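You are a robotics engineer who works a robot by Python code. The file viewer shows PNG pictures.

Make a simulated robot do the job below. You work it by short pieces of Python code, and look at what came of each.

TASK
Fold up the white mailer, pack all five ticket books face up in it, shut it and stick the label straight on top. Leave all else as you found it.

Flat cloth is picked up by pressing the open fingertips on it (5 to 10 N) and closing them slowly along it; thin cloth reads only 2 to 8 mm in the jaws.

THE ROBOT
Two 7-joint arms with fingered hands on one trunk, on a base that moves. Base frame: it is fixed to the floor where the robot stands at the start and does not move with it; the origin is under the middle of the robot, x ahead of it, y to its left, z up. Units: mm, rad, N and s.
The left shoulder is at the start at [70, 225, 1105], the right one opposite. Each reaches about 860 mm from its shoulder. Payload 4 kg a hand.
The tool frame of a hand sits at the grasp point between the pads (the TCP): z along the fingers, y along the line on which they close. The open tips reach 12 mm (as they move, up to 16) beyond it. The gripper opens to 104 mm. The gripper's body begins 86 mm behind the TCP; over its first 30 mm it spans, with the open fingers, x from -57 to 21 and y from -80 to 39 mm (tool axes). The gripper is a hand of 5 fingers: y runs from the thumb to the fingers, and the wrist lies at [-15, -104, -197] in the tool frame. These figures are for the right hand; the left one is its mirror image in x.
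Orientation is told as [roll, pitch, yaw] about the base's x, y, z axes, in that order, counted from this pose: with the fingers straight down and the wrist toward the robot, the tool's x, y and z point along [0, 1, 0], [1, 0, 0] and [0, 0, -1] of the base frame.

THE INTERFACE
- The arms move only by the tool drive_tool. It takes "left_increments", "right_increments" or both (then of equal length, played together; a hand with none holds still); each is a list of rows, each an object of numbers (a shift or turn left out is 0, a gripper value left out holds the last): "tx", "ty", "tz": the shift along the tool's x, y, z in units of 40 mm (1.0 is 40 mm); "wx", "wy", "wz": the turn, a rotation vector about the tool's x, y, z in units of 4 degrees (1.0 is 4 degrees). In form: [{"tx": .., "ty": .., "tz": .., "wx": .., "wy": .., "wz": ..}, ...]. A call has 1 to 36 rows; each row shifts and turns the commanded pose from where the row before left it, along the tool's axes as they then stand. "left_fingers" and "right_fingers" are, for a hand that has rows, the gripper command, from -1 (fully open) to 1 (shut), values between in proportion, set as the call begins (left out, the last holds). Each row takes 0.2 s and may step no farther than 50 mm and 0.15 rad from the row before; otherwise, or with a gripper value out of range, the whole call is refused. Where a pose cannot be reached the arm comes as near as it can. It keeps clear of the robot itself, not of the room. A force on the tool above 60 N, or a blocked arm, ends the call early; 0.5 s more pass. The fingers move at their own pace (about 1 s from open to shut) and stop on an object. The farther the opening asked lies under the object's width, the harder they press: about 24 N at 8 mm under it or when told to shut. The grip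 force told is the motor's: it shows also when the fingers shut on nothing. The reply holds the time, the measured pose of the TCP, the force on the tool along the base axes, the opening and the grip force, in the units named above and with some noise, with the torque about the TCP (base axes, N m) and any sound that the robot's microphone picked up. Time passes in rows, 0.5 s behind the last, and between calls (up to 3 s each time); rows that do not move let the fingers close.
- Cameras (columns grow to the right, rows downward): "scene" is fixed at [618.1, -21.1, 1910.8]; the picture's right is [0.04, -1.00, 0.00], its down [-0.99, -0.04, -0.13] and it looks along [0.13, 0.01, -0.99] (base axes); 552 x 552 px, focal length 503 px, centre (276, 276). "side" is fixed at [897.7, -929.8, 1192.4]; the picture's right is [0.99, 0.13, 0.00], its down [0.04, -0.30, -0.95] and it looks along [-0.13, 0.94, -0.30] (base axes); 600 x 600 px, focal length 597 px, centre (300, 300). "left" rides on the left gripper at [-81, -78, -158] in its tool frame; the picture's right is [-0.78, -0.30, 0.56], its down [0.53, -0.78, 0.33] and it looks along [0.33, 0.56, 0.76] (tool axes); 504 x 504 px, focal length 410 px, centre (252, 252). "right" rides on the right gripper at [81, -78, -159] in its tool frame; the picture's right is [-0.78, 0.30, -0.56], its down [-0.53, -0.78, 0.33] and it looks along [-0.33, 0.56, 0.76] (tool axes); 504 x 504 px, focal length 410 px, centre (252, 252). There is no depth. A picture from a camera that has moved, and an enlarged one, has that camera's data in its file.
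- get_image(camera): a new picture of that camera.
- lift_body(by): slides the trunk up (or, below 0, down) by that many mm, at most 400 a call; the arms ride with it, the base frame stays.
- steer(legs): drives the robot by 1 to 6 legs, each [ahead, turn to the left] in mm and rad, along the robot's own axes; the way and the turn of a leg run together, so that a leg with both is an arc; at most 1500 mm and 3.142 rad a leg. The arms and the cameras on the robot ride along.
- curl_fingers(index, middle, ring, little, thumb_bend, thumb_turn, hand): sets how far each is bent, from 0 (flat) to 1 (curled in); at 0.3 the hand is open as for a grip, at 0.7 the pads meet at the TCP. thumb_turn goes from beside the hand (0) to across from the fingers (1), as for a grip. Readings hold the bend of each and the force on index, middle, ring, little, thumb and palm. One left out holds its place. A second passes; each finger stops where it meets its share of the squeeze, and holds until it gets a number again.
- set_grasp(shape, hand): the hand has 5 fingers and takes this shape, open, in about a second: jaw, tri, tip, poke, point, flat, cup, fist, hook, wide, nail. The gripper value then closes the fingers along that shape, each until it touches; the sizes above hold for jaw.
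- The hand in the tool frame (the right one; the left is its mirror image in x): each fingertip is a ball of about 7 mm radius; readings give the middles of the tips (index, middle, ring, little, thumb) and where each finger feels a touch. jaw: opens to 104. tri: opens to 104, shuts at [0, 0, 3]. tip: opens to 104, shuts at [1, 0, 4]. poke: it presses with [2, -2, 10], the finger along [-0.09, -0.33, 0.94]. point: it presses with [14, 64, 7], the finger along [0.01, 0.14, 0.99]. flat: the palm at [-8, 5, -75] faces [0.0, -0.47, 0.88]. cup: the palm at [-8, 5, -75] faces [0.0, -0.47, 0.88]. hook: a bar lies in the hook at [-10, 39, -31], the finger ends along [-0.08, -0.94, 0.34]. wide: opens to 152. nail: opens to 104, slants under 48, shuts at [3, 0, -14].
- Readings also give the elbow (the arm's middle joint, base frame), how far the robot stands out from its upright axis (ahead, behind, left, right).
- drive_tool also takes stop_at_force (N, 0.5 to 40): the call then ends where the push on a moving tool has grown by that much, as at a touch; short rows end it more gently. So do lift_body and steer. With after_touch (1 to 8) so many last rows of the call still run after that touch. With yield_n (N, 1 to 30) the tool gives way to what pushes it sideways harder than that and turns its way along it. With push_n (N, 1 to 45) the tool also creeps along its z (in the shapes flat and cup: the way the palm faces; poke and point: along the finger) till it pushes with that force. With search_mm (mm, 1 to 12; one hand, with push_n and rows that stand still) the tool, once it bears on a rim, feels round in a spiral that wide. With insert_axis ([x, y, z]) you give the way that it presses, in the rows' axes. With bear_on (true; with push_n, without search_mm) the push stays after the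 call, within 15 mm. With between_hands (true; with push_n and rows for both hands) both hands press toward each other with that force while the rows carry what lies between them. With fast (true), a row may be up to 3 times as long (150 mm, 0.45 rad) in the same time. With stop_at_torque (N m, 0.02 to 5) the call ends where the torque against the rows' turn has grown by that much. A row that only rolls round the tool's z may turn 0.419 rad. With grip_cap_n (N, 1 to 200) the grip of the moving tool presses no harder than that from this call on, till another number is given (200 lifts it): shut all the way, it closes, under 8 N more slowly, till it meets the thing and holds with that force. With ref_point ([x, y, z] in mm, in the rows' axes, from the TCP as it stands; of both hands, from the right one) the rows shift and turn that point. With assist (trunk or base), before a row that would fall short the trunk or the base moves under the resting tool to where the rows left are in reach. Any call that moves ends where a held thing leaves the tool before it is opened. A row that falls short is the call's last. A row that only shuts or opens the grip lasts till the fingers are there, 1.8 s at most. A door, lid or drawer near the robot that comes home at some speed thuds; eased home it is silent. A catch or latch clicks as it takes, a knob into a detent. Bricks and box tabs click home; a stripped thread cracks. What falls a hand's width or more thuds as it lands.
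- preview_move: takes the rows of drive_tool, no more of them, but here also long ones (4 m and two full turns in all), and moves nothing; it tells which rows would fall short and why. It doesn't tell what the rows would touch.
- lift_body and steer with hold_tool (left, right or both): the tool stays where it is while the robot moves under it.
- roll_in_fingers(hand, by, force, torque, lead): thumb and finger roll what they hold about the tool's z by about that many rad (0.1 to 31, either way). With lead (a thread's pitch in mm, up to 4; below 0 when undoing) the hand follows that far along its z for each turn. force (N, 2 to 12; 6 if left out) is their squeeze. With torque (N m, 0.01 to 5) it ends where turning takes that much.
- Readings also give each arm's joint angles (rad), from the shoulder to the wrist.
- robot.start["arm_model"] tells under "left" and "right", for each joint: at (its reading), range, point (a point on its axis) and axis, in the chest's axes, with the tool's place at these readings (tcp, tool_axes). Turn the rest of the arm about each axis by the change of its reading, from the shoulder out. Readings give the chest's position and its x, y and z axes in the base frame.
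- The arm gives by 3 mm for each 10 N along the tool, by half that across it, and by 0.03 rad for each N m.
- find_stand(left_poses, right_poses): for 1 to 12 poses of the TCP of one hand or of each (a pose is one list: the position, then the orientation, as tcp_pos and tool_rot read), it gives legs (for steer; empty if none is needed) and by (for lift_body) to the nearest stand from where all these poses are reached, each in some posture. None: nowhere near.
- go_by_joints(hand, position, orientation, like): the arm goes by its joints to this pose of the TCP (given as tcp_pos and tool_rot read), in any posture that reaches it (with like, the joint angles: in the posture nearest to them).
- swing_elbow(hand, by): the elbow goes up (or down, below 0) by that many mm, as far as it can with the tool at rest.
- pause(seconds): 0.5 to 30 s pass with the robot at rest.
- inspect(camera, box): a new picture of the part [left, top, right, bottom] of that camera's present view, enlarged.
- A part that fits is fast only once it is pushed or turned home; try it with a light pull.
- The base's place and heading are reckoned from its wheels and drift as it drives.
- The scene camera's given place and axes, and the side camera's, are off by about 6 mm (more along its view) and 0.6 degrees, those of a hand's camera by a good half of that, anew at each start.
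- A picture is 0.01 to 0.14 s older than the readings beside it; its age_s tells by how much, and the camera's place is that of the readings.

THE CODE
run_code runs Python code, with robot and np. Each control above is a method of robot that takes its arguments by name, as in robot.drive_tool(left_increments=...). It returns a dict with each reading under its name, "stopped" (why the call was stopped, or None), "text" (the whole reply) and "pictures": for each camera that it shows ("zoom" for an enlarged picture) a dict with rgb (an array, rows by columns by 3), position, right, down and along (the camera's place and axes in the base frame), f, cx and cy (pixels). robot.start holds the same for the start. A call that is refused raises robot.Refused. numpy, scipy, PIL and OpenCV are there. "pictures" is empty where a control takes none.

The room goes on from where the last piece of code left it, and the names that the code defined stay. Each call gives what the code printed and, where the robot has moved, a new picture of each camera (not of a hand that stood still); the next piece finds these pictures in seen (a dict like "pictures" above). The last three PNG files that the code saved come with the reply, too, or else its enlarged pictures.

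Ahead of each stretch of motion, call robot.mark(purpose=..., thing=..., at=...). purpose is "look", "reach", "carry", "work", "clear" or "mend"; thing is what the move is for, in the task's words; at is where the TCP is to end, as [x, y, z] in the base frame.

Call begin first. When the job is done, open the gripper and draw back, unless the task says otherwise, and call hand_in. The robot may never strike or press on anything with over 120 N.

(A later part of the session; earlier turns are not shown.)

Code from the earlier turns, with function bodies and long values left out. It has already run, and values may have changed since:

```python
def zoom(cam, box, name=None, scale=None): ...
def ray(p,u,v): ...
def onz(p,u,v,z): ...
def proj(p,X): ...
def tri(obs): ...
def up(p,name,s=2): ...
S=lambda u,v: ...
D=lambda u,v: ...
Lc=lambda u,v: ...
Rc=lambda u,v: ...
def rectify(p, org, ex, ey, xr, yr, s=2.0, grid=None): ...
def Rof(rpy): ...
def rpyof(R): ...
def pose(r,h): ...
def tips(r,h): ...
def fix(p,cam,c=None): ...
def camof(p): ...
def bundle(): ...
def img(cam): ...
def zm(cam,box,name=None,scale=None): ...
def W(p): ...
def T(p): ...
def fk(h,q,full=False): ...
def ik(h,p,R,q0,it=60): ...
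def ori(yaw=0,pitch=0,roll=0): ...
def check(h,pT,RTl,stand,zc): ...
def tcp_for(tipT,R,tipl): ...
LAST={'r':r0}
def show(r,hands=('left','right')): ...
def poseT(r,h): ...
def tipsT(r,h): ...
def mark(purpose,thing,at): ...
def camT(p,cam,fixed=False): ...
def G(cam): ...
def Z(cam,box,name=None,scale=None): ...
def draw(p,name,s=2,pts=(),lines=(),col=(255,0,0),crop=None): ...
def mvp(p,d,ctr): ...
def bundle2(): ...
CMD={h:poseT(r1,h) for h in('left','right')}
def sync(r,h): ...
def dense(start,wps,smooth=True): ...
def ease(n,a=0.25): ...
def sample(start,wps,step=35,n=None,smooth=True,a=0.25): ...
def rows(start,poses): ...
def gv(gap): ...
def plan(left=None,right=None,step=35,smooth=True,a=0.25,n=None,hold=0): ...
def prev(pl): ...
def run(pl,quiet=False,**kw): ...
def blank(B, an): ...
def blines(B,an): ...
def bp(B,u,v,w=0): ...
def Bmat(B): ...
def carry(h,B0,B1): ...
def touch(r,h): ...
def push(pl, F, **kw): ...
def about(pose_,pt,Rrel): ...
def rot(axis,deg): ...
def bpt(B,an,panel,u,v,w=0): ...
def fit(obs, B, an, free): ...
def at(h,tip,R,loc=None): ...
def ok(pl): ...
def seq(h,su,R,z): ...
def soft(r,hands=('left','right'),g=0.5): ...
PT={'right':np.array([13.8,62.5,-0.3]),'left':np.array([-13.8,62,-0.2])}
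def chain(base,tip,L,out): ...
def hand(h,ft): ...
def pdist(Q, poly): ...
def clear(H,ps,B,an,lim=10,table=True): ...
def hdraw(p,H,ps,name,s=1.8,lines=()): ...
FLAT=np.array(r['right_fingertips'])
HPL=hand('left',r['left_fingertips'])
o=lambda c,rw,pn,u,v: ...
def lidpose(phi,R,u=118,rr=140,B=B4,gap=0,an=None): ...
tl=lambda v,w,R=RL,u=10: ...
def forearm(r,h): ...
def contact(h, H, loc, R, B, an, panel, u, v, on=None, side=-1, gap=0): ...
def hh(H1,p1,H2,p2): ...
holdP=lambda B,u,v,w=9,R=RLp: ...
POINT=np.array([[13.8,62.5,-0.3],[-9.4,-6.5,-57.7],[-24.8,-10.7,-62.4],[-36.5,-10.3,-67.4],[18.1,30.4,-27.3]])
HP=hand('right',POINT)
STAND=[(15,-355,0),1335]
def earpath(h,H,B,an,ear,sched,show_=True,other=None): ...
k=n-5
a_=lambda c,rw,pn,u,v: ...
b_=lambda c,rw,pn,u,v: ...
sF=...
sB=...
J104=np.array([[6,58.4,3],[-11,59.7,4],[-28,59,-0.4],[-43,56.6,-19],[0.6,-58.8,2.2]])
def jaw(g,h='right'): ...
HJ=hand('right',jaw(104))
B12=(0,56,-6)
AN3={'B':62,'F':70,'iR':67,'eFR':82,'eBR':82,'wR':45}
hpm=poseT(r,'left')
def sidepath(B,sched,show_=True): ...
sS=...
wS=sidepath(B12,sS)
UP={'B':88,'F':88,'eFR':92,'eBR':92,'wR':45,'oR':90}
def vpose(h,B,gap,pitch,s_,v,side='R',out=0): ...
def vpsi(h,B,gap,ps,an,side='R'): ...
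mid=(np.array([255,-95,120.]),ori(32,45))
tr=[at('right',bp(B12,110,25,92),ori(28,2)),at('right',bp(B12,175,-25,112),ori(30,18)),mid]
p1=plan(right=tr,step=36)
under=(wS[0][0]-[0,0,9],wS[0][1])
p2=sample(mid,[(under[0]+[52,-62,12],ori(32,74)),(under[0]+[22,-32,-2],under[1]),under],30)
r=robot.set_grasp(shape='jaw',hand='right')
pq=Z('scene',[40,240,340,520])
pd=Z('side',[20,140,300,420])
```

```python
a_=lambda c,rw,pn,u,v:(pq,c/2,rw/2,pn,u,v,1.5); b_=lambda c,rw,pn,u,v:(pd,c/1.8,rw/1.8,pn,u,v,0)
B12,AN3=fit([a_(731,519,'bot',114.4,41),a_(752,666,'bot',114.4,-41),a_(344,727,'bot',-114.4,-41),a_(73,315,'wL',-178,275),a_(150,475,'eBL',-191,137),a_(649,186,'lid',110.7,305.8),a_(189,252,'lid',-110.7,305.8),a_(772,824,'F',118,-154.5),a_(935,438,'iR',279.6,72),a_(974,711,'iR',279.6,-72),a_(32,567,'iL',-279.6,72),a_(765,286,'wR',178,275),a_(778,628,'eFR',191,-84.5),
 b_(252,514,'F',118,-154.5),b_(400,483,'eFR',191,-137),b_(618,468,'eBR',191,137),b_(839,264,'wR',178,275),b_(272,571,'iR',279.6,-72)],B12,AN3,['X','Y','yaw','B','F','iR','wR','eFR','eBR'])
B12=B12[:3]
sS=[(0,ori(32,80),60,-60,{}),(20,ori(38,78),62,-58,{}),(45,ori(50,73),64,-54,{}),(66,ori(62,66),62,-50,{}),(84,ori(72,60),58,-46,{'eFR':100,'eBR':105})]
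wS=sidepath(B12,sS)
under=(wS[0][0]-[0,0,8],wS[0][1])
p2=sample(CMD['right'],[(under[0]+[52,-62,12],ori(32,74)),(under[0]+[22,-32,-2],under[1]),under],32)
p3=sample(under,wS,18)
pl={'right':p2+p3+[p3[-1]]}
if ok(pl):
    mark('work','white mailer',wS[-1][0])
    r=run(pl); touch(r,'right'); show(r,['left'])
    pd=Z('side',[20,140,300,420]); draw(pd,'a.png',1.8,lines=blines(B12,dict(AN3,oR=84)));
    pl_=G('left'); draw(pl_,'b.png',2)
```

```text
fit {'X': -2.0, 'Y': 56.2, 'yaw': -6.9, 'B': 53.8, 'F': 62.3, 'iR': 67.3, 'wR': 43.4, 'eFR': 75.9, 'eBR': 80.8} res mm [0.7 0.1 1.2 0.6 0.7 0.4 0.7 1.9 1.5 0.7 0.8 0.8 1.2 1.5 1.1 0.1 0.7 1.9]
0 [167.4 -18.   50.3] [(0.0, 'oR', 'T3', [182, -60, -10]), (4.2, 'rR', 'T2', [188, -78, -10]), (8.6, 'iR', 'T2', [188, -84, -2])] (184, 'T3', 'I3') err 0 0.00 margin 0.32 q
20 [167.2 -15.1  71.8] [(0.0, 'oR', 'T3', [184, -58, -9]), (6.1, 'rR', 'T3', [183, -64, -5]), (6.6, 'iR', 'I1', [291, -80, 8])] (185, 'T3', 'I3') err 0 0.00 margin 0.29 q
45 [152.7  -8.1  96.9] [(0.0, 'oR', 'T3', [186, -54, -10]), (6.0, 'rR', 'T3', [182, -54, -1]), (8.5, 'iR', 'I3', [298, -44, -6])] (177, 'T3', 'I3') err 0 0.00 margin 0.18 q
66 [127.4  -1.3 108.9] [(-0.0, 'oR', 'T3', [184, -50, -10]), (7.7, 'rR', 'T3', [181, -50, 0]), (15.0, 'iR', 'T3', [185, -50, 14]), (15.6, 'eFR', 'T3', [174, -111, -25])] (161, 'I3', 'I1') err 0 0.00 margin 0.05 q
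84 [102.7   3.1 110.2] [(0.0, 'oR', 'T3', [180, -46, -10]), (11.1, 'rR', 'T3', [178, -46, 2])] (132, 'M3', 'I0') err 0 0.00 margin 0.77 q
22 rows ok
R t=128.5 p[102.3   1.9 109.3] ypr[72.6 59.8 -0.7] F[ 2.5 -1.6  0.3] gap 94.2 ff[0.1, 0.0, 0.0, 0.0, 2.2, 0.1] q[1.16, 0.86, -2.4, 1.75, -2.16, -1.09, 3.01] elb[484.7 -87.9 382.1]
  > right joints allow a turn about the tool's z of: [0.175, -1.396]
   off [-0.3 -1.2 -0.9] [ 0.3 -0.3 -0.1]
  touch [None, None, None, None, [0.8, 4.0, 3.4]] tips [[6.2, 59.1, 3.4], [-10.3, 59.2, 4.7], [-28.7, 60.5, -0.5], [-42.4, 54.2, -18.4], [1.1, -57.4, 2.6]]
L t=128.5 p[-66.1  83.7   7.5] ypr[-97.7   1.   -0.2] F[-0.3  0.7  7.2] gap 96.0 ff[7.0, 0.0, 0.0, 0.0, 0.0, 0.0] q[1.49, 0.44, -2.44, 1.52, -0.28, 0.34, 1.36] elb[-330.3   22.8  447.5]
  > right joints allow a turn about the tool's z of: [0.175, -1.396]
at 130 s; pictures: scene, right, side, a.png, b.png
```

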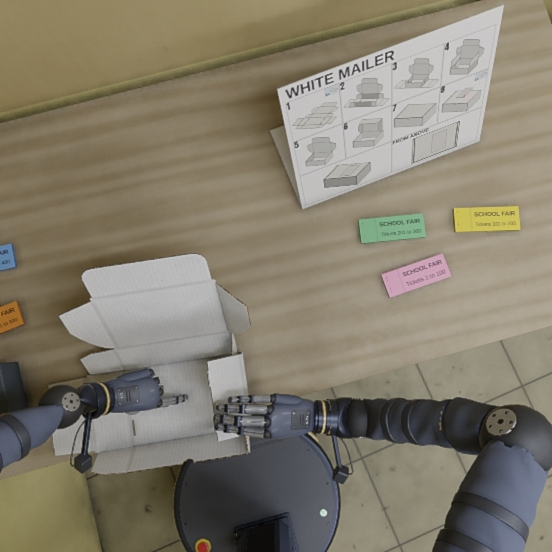

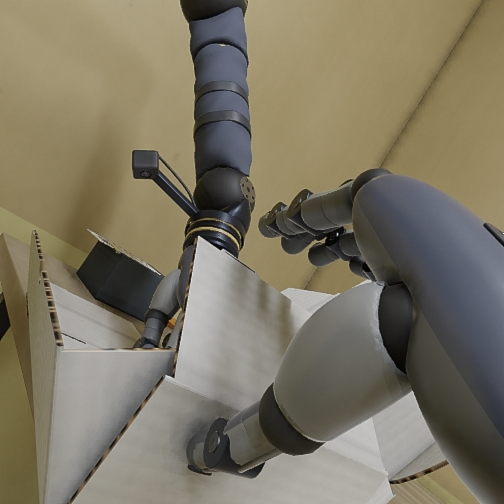

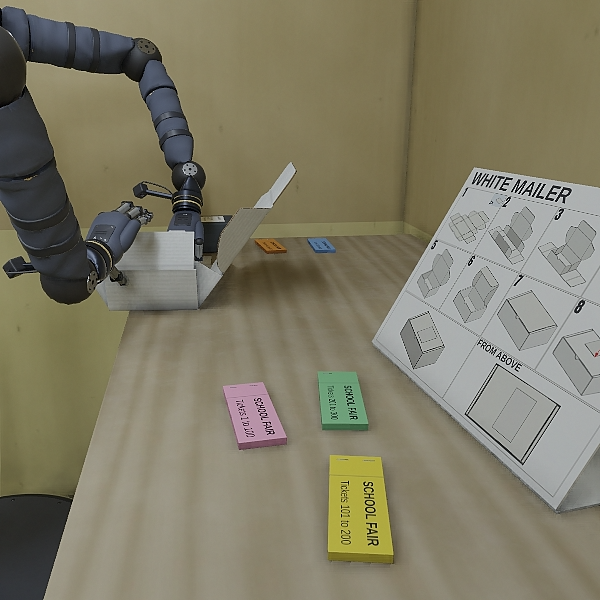

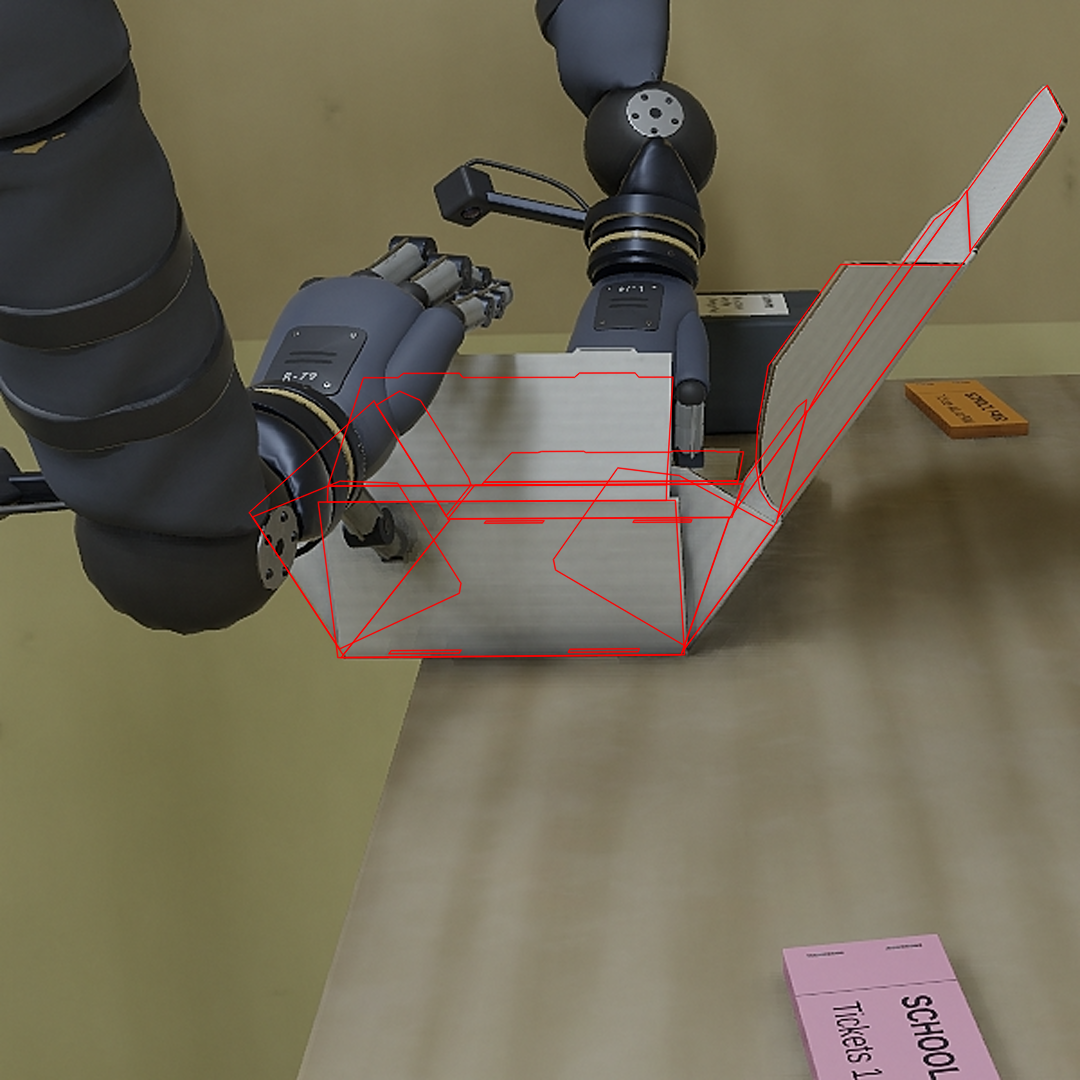

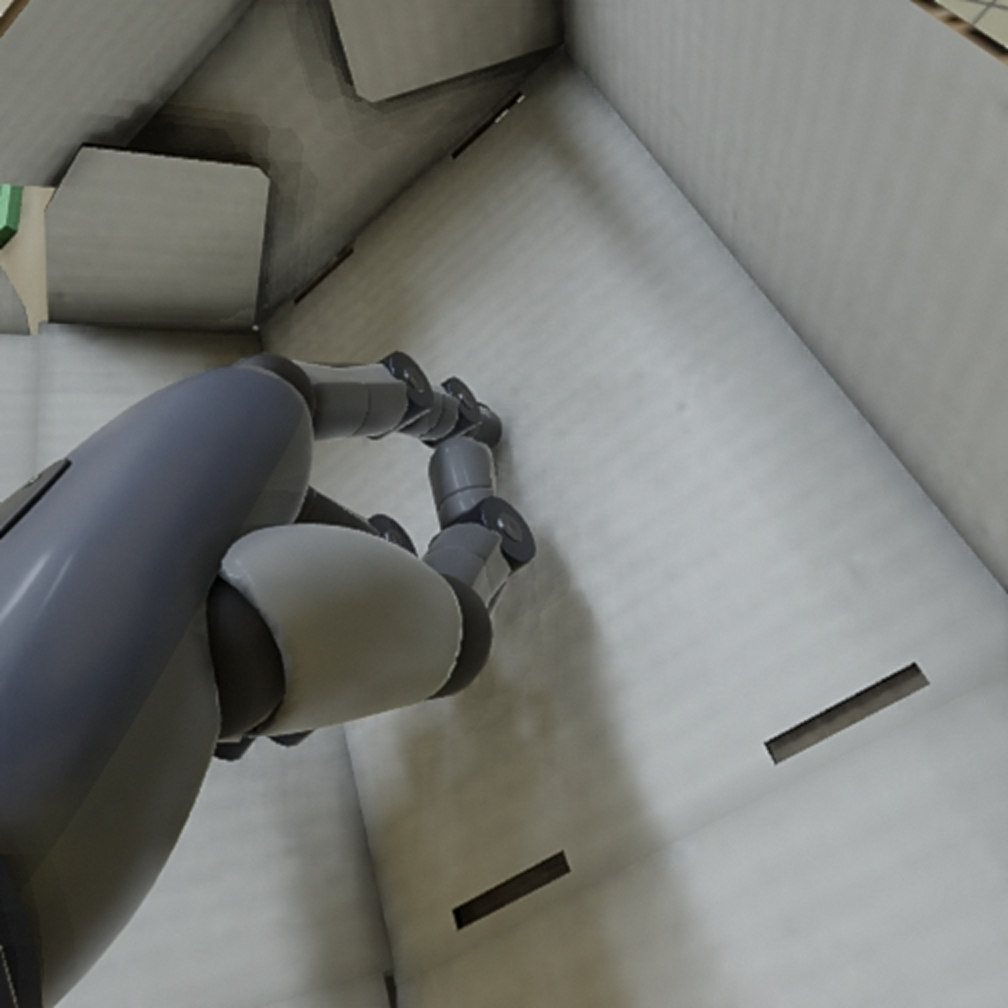

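```python
import inspect as _i
names=[k for k,v in globals().items() if callable(v) and getattr(v,'__module__',None) in ('__main__',None, __name__) and not k.startswith('_')]
print(names)
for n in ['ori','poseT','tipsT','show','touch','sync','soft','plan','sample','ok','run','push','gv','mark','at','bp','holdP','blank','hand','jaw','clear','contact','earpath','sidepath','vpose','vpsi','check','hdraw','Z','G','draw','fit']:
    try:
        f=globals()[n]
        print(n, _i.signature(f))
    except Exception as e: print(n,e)
show(r,['left','right'])
p=Z('side',[60,200,420,470],'a.png',3) if False else None
```

```text
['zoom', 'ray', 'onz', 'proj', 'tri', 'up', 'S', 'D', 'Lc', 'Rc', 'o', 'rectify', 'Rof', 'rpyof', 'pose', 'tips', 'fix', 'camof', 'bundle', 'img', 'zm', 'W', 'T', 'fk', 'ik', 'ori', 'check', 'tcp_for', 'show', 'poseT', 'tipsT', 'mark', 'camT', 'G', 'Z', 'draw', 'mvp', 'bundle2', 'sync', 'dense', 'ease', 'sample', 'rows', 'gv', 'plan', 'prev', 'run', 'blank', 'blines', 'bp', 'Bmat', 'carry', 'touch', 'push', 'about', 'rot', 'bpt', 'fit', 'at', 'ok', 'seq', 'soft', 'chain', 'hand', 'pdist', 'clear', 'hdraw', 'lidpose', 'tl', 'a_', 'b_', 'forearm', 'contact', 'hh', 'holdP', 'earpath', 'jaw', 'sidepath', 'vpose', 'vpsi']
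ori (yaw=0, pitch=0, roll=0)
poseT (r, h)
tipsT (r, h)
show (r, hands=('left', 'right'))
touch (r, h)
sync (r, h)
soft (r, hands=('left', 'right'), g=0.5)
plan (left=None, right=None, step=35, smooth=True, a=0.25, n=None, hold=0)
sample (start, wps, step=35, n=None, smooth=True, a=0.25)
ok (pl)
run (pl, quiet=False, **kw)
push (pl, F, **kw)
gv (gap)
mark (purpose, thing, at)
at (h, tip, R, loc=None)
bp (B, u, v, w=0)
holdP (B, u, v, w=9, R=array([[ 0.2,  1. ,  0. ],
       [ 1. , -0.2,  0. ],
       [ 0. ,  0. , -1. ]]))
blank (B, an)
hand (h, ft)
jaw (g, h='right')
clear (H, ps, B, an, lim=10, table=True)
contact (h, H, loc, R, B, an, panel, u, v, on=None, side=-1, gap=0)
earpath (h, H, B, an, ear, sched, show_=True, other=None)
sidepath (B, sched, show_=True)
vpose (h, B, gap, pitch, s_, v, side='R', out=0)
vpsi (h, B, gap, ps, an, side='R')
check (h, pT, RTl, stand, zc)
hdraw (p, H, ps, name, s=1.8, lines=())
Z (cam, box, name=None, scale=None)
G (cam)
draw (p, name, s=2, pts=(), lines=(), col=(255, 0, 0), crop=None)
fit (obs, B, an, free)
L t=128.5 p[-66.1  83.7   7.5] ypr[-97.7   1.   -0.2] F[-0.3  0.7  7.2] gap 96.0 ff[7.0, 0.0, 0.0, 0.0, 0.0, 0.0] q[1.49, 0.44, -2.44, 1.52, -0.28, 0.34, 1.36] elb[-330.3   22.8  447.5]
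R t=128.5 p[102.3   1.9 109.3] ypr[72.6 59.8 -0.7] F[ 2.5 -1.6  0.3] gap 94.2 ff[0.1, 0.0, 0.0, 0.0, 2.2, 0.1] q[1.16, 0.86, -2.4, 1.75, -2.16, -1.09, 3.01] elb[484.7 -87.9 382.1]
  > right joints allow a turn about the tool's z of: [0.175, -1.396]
at 130 s; pictures: none, as the robot has not moved
```

```python
print(B12,AN3)
ps=Z('scene',[150,220,420,490],'s0.png',3.5)
pd=Z('side',[40,170,400,530],'s1.png',2.6)
pr=G('right'); draw(pr,'s2.png',1.8)
print(ps['rgb'].shape,pd['rgb'].shape)
print(CMD)
```

```text
(np.float64(-2.036755802539238), np.float64(56.196900021161056), np.float64(-6.897239673913383)) {'B': np.float64(53.824463977092606), 'F': np.float64(62.29173608365845), 'iR': np.float64(67.30866269144055), 'eFR': np.float64(75.927309363527), 'eBR': np.float64(80.80156492241332), 'wR': np.float64(43.42520144812851)}
(552, 552, 3) (600, 600, 3)
{'left': (array([-67.2,  82.5,   3.8]), array([[ 0.1,  1. ,  0. ],
       [ 1. , -0.1,  0. ],
       [ 0. ,  0. , -1. ]])), 'right': (array([102.7,   3.1, 110.2]), array([[-0.3, -0.5, -0.8],
       [-1. ,  0.2,  0.3],
       [ 0. ,  0.9, -0.5]]))}
at 134 s; pictures: s0.png, s1.png, s2.png
```

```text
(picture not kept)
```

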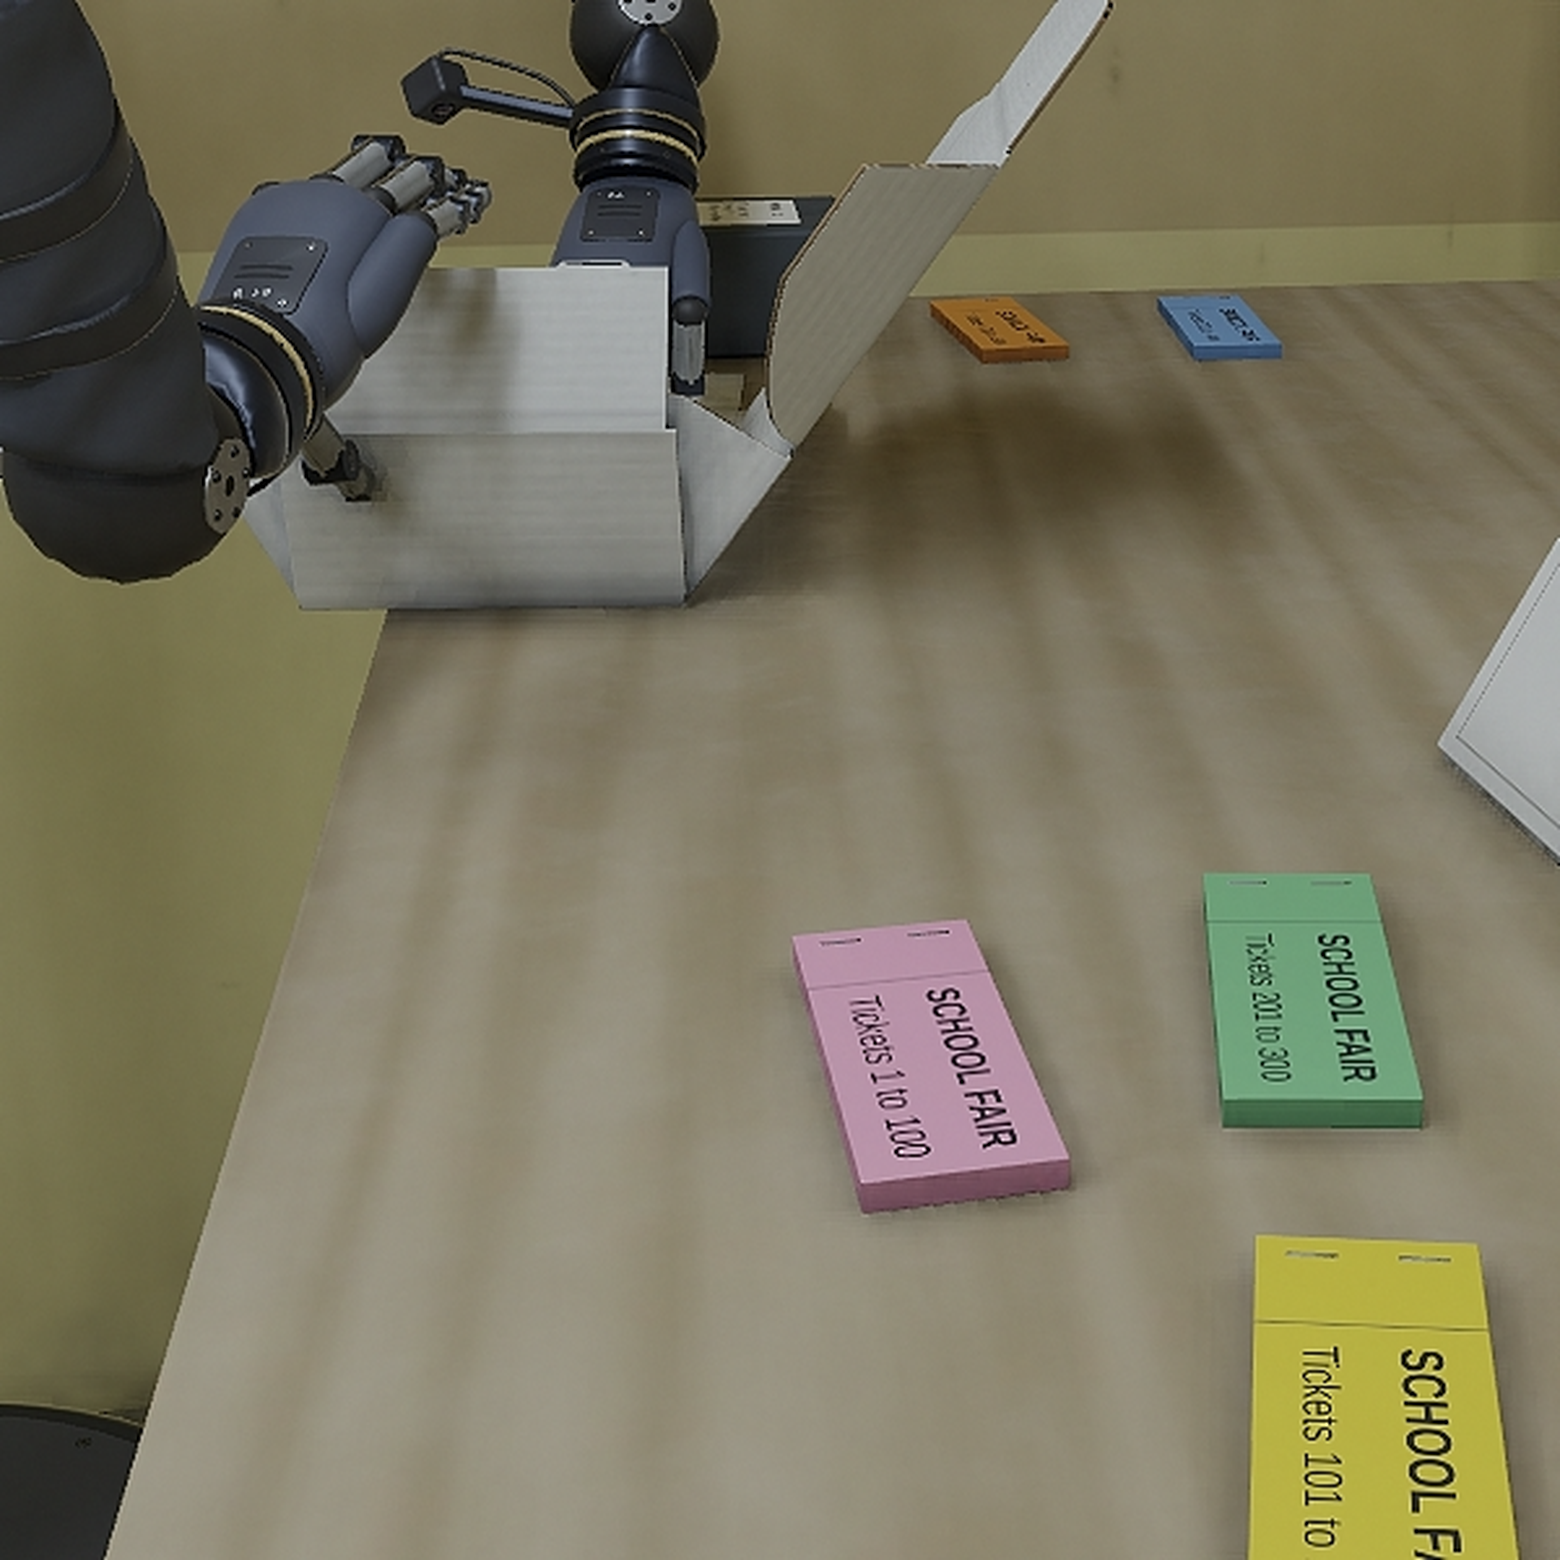

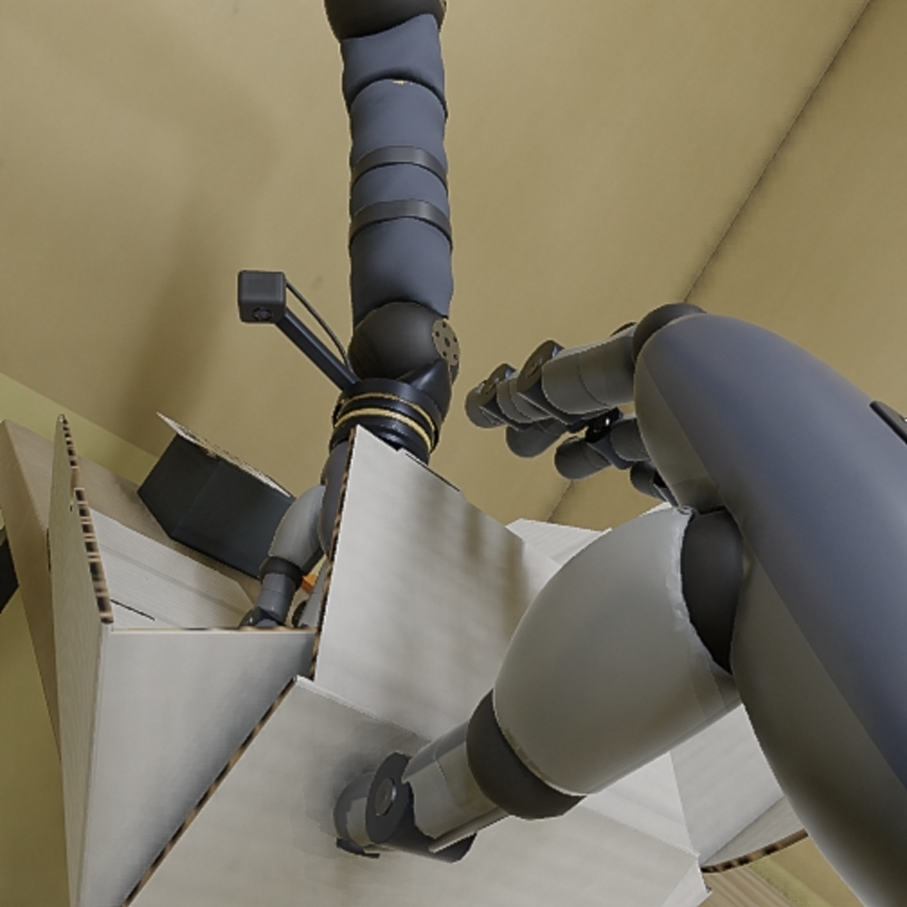

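```python
import dis
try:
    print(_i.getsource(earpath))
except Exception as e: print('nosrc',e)
def brief(s): 
    return [tuple(np.round(x,1) if not (isinstance(x,np.ndarray) and x.ndim==2) else 'R'+str(np.round(ypr_(x),0)) for x in row) for row in s]
from scipy.spatial.transform import Rotation as Rot
def ypr_(R):
    M=R@ori(0,0,0).T
    best=None
    from scipy.optimize import least_squares
    for y0 in (-120,-60,0,60,120):
        s=least_squares(lambda a:(ori(*a)-R).ravel(),[y0,10,0])
        if best is None or s.cost<best.cost-1e-9: best=s
    return best.x
print('sF');[print(x) for x in brief(sF)]
print('sB');[print(x) for x in brief(sB)]
bl=blank(B12,AN3); print(type(bl), list(bl.keys()) if isinstance(bl,dict) else len(bl))
k=list(bl.keys())[1]; print(k, bl[k])
print(type(HP), np.shape(HP) if not isinstance(HP,(tuple,dict)) else [np.shape(x) for x in HP])
print(HP[:6]); print(POINT, FLAT, PT)
print(jaw(60))
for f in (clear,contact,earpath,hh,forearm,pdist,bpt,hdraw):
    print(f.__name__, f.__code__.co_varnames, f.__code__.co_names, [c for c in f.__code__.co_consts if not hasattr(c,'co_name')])
```

```text
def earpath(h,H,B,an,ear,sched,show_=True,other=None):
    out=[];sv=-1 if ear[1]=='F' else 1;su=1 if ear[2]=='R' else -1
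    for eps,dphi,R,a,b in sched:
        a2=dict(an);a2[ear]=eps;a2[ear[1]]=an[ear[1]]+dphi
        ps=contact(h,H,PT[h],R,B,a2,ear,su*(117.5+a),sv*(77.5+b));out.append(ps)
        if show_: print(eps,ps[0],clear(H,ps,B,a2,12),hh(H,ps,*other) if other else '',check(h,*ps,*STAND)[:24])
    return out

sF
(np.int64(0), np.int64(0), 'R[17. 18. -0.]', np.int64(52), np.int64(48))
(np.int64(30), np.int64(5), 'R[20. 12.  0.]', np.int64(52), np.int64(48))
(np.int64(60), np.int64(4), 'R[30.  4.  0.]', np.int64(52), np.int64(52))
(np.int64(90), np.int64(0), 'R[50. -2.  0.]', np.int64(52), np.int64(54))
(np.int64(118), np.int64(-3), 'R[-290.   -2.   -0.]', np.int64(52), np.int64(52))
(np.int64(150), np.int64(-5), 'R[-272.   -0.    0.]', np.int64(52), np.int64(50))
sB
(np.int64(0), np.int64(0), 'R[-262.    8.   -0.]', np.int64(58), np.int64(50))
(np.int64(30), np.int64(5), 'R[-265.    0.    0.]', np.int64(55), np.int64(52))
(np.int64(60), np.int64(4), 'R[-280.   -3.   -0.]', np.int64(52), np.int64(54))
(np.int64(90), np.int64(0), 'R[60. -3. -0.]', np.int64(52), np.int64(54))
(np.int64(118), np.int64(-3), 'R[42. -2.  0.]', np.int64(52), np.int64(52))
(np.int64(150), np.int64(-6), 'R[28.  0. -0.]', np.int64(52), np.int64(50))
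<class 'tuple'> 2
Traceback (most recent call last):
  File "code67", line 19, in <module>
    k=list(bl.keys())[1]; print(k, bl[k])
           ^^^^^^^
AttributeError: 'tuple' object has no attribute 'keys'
at 134 s; pictures: none, as the robot has not moved
```

```python
B=B12; yb=B[2]
def uvw(B,p): return Rot.from_euler('z',-B[2],degrees=True).apply(np.array(p)-[B[0],B[1],0])
AN4=dict(AN3,oR=42)
# easing
eas=[]
for g,pit,s_,iR in[(84,60,58,58),(70,56,60,62),(55,52,64,67),(42,48,68,67)]:
    a2=dict(AN3,oR=g,iR=iR); ps=contact('right',HJ,J104[4],ori(74,pit),B,a2,'oR',121.7+s_,-42,on=['oR','rR']);eas.append(ps)
    print(g,ps[0],clear(HJ,ps,B,a2,25),check('right',*ps,*STAND)[:24])
print('holder')
for gap in (30,50,70):
  H=hand('right',jaw(gap))
  for u in (10,30):
    for pit in (0,8):
        R=ori(83,pit); ps=(bp(B,u,0,14),R)
        print(gap,u,pit,clear(H,ps,B,AN4,25,False))
```

```text
84 [102.9   6.2 110.2] [(-4.4, 'eFR', 'T3', [178, -111, -5]), (0.0, 'oR', 'T3', [180, -42, -9]), (11.1, 'rR', 'T3', [177, -42, 1]), (18.4, 'iR', 'T3', [181, -42, 14])] err 0 0.00 margin 0.79 q
70 [113.3   5.5 104.6] [(-0.0, 'oR', 'T3', [182, -42, -9]), (6.8, 'iR', 'I3', [295, -39, -9]), (9.4, 'rR', 'T3', [179, -42, 0]), (9.5, 'eFR', 'T3', [180, -108, -19])] err 0 0.00 margin 0.77 q
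55 [124.9   4.6  96.2] [(-0.0, 'oR', 'T3', [186, -42, -10]), (3.0, 'iR', 'I2', [293, -43, -7]), (5.6, 'rR', 'T3', [185, -44, -8]), (24.8, 'eFR', 'T3', [181, -103, -34])] err 0 0.00 margin 0.75 q
42 [134.1   4.   85.1] [(-0.0, 'oR', 'T3', [190, -42, -10]), (2.4, 'rR', 'T3', [190, -44, -9]), (3.0, 'iR', 'I1', [295, -47, -1])] err 0 0.00 margin 0.74 q
holder
30 10 0 [(0.0, 'bot', 'T3', [33, 0, 10])]
30 10 8 [(-3.2, 'bot', 'T3', [32, 0, 6]), (11.0, 'iR', 'wrist', [333, 15, 20])]
30 30 0 [(0.0, 'bot', 'T3', [53, 0, 10]), (22.0, 'iR', 'wrist', [338, 15, 31])]
30 30 8 [(-3.2, 'bot', 'T3', [52, 0, 6]), (-1.2, 'iR', 'wrist', [320, 15, 15])]
50 10 0 [(0.0, 'bot', 'T3', [43, 0, 10])]
50 10 8 [(-4.6, 'bot', 'T3', [42, 0, 5]), (11.0, 'iR', 'wrist', [333, 15, 20])]
50 30 0 [(0.0, 'bot', 'T3', [63, 0, 10]), (22.0, 'iR', 'wrist', [338, 15, 31])]
50 30 8 [(-4.6, 'bot', 'T3', [62, 0, 5]), (-1.2, 'iR', 'wrist', [320, 15, 15])]
70 10 0 [(0.3, 'bot', 'T3', [53, 0, 10])]
70 10 8 [(-5.6, 'bot', 'T3', [52, 0, 4]), (11.0, 'iR', 'wrist', [333, 15, 20])]
70 30 0 [(0.3, 'bot', 'T3', [73, 0, 10]), (22.0, 'iR', 'wrist', [338, 15, 31])]
70 30 8 [(-5.6, 'bot', 'T3', [72, 0, 4]), (-1.2, 'iR', 'wrist', [320, 15, 15])]
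at 134 s; pictures: none, as the robot has not moved
```

```python
sBL=[(0,0,ori(-97,32),62,36),(30,10,ori(-92,26),60,36),(60,8,ori(-88,16),58,36),(90,0,ori(-82,8),58,36),(120,-6,ori(-72,2),58,36),(150,-10,ori(-62,0),58,36),(174,-13,ori(-56,0),58,36)]
pB=earpath('left',HPL,B,AN4,'eBL',sBL)
print()
AN5=dict(AN4,eBL=86)
sFL=[(0,0,ori(-50,30),60,38),(30,8,ori(-55,24),58,38),(60,6,ori(-62,15),58,38),(90,0,ori(-72,7),58,38),(120,-6,ori(-82,2),58,38),(150,-10,ori(-90,0),58,38),(174,-13,ori(-95,0),58,38)]
pF=earpath('left',HPL,B,AN5,'eFL',sFL)
```

```text
0 [-217.4  207.3  -10.9] [(0.0, 'eBL', 'I2', [-191, 120, -9]), (10.2, 'table', 'M2')]  err 41 0.02 margin 0.00 
30 [-221.   165.6   16.3] [(-0.0, 'eBL', 'I3', [-177, 112, -8])]  err 0 0.00 margin 0.47 q
60 [-208.6  140.2   37.6] [(-0.0, 'eBL', 'I3', [-175, 112, -8])]  err 0 0.00 margin 0.70 q
90 [-184.   128.1   56. ] [(0.0, 'eBL', 'I3', [-175, 112, -8])]  err 0 0.00 margin 0.87 q
120 [-153.4  122.4   62.5] [(0.0, 'eBL', 'I3', [-176, 112, -8])]  err 0 0.00 margin 0.82 q
150 [-125.1  125.4   52.7] [(0.0, 'eBL', 'I3', [-176, 112, -8])]  err 0 0.00 margin 0.77 q
174 [-110.   134.7   36. ] [(0.0, 'eBL', 'I3', [-176, 113, -8]), (6.1, 'B', 'I3', [-60, 113, 14])]  err 0 0.00 margin 0.81 q

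0 [-240.4  -47.7    0.3] [(0.0, 'eFL', 'I3', [-176, -115, -8])]  err 0 0.00 margin 0.59 q
30 [-235.3  -13.6   19.2] [(-0.0, 'eFL', 'I3', [-174, -115, -8])]  err 0 0.00 margin 0.66 q
60 [-220.1   10.2   37.5] [(0.0, 'eFL', 'I3', [-174, -115, -8])]  err 0 0.00 margin 0.59 q
90 [-195.7   22.    54.4] [(0.0, 'eFL', 'I3', [-175, -115, -8])]  err 0 0.00 margin 0.56 q
120 [-167.5   20.3   61.2] [(0.0, 'eFL', 'I3', [-175, -115, -8])]  err 0 0.00 margin 0.55 q
150 [-144.1    7.9   54.1] [(0.0, 'eFL', 'I3', [-175, -115, -8])]  err 0 0.00 margin 0.55 q
174 [-133.8   -7.3   40.2] [(-0.0, 'eFL', 'I3', [-176, -115, -8]), (6.0, 'F', 'I3', [-60, -115, 14])]  err 0 0.00 margin 0.56 q
at 134 s; pictures: none, as the robot has not moved
```

```python
def dispclear(H,ps):
    Q=ps[0]+H[0]@ps[1].T; lo=np.array([-490,55,0]);hi=np.array([-330,225,100])
    d=np.linalg.norm(np.maximum(0,np.maximum(lo-Q,Q-hi)),axis=1)-H[1];i=d.argmin();return round(float(d[i])),H[2][i]
def earpath2(h,H,B,an,ear,sched,lim=14):
    out=[];sv=-1 if ear[1]=='F' else 1;su=1 if ear[2]=='R' else -1
    for eps,dphi,R,a,b in sched:
        a2=dict(an);a2[ear]=eps;a2[ear[1]]=an[ear[1]]+dphi
        ps=contact(h,H,PT[h],R,B,a2,ear,su*(117.5+a),sv*(77.5+b));out.append(ps)
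        print(eps,dphi,'tip',uvw(B,ps[0]+ps[1]@PT[h]),clear(H,ps,B,a2,lim),dispclear(H,ps),check(h,*ps,*STAND)[:22])
    return out
for pit in (8,14,20):
  for roll in (0,-10,10):
    print('pit',pit,'roll',roll)
    earpath2('left',HPL,B,AN4,'eBL',[(0,0,ori(-95,pit,roll),63,48),(15,20,ori(-95,pit,roll),63,48)],20)
```

```text
pit 8 roll 0
0 0 tip [-180.5  122.1   28.4] [(0.0, 'eBL', 'I2', [-192, 142, -8])] (25, 'palm') err 0 0.00 margin 0.57
15 20 tip [-181.2   85.3   49.2] [(-0.0, 'eBL', 'I2', [-189, 138, -9])] (37, 'T1') err 0 0.00 margin 0.62
pit 8 roll -10
0 0 tip [-180.5  118.3   31.2] [(-0.0, 'eBL', 'I2', [-192, 143, -6])] (28, 'palm') err 4 0.00 margin 0.18
15 20 tip [-180.7   83.5   49.7] [(-0.0, 'eBL', 'I3', [-180, 124, -8])] (35, 'palm') err 0 0.00 margin 0.49
pit 8 roll 10
0 0 tip [-180.5  125.1   26.1] [(0.0, 'eBL', 'I2', [-192, 139, -9]), (18.5, 'table', 'I3')] (22, 'palm') err 0 0.00 margin 0.71
15 20 tip [-181.7   87.4   48.6] [(-0.0, 'eBL', 'I2', [-189, 137, -9])] (36, 'T1') err 0 0.00 margin 0.74
pit 14 roll 0
0 0 tip [-180.5  121.4   28.9] [(0.0, 'eBL', 'I2', [-194, 140, -8])] (7, 'palm') err 0 0.00 margin 0.41
15 20 tip [-181.    84.9   49.3] [(-0.0, 'eBL', 'I2', [-190, 137, -9])] (22, 'palm') err 0 0.00 margin 0.56
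pit 14 roll -10
0 0 tip [-180.5  117.8   31.5] [(0.0, 'eBL', 'I2', [-194, 142, -6])] (13, 'palm') err 20 0.02 margin 0.3
15 20 tip [-180.7   83.6   49.7] [(0.0, 'eBL', 'I3', [-180, 124, -8])] (18, 'palm') err 0 0.00 margin 0.41
pit 14 roll 10
0 0 tip [-180.5  124.2   26.8] [(-0.0, 'eBL', 'I2', [-194, 138, -8]), (19.2, 'table', 'I3')] (5, 'palm') err 0 0.00 margin 0.64
15 20 tip [-181.6   86.9   48.8] [(0.0, 'eBL', 'I2', [-190, 136, -9])] (21, 'palm') err 0 0.00 margin 0.67
pit 20 roll 0
0 0 tip [-180.5  120.2   29.7] [(0.0, 'eBL', 'I2', [-196, 139, -7])] (-8, 'palm') err 7 0.01 margin 0.00
15 20 tip [-180.9   84.4   49.5] [(0.0, 'eBL', 'I2', [-191, 136, -9])] (5, 'palm') err 0 0.00 margin 0.48
pit 20 roll -10
0 0 tip [-180.5  117.1   32. ] [(0.0, 'eBL', 'I2', [-190, 135, -9])] (3, 'palm') err 33 0.02 margin 0.3
15 20 tip [-180.7   83.6   49.7] [(0.0, 'eBL', 'I3', [-180, 125, -8])] (1, 'palm') err 0 0.00 margin 0.26
pit 20 roll 10
0 0 tip [-180.5  122.9   27.8] [(0.0, 'eBL', 'I2', [-196, 137, -7])] (-10, 'palm') err 0 0.00 margin 0.56
15 20 tip [-181.5   86.4   48.9] [(0.0, 'eBL', 'I2', [-191, 135, -9])] (4, 'palm') err 0 0.00 margin 0.60
at 134 s; pictures: none, as the robot has not moved
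```

```python
w_end=(eas[3][0]+bp((0,0,yb),14,0,22),ori(76,42))
pl=plan(right=[eas[1],eas[2],eas[3],w_end],step=12)
print([clear(HJ,ps,B,AN4,12) for ps in pl['right'][-3:]])
if ok(pl):
    mark('clear','white mailer, right side wall',w_end[0]); r=run(pl); show(r,['left'])
pd=Z('side',[60,170,360,470],'s1.png',1.6)
ps=Z('scene',[20,250,300,530],'s0.png',2.0)
```

```text
[[(1.5, 'oR', 'T3', [198, -42, -11]), (1.5, 'rR', 'T3', [192, -42, -9]), (4.8, 'iR', 'I1', [297, -45, 2])], [(4.0, 'iR', 'T3', [198, -41, -11]), (4.0, 'rR', 'T3', [206, -41, -14]), (6.0, 'oR', 'T3', [212, -41, -7])], [(8.8, 'iR', 'T3', [206, -41, -18]), (8.8, 'rR', 'T3', [216, -41, -15])]]
8 rows right hand would fall short: row 4, 6, 7 (row 4: joint 3, 7 at its end (1 is at the shoulder); short by 11.0 mm and 0.052 rad; another posture of the arm reaches the last pose; with assist the robot looks for a place from which the rows are in reach)
right fingertips at the last pose, as now bent (base frame): [[471.0, 40.0, 994.0], [488.0, 41.0, 993.0], [505.0, 40.0, 997.0], [520.0, 26.0, 1008.0], [482.0, -47.0, 918.0]]
at 137 s; pictures: scene, left, side, s1.png, s0.png
```

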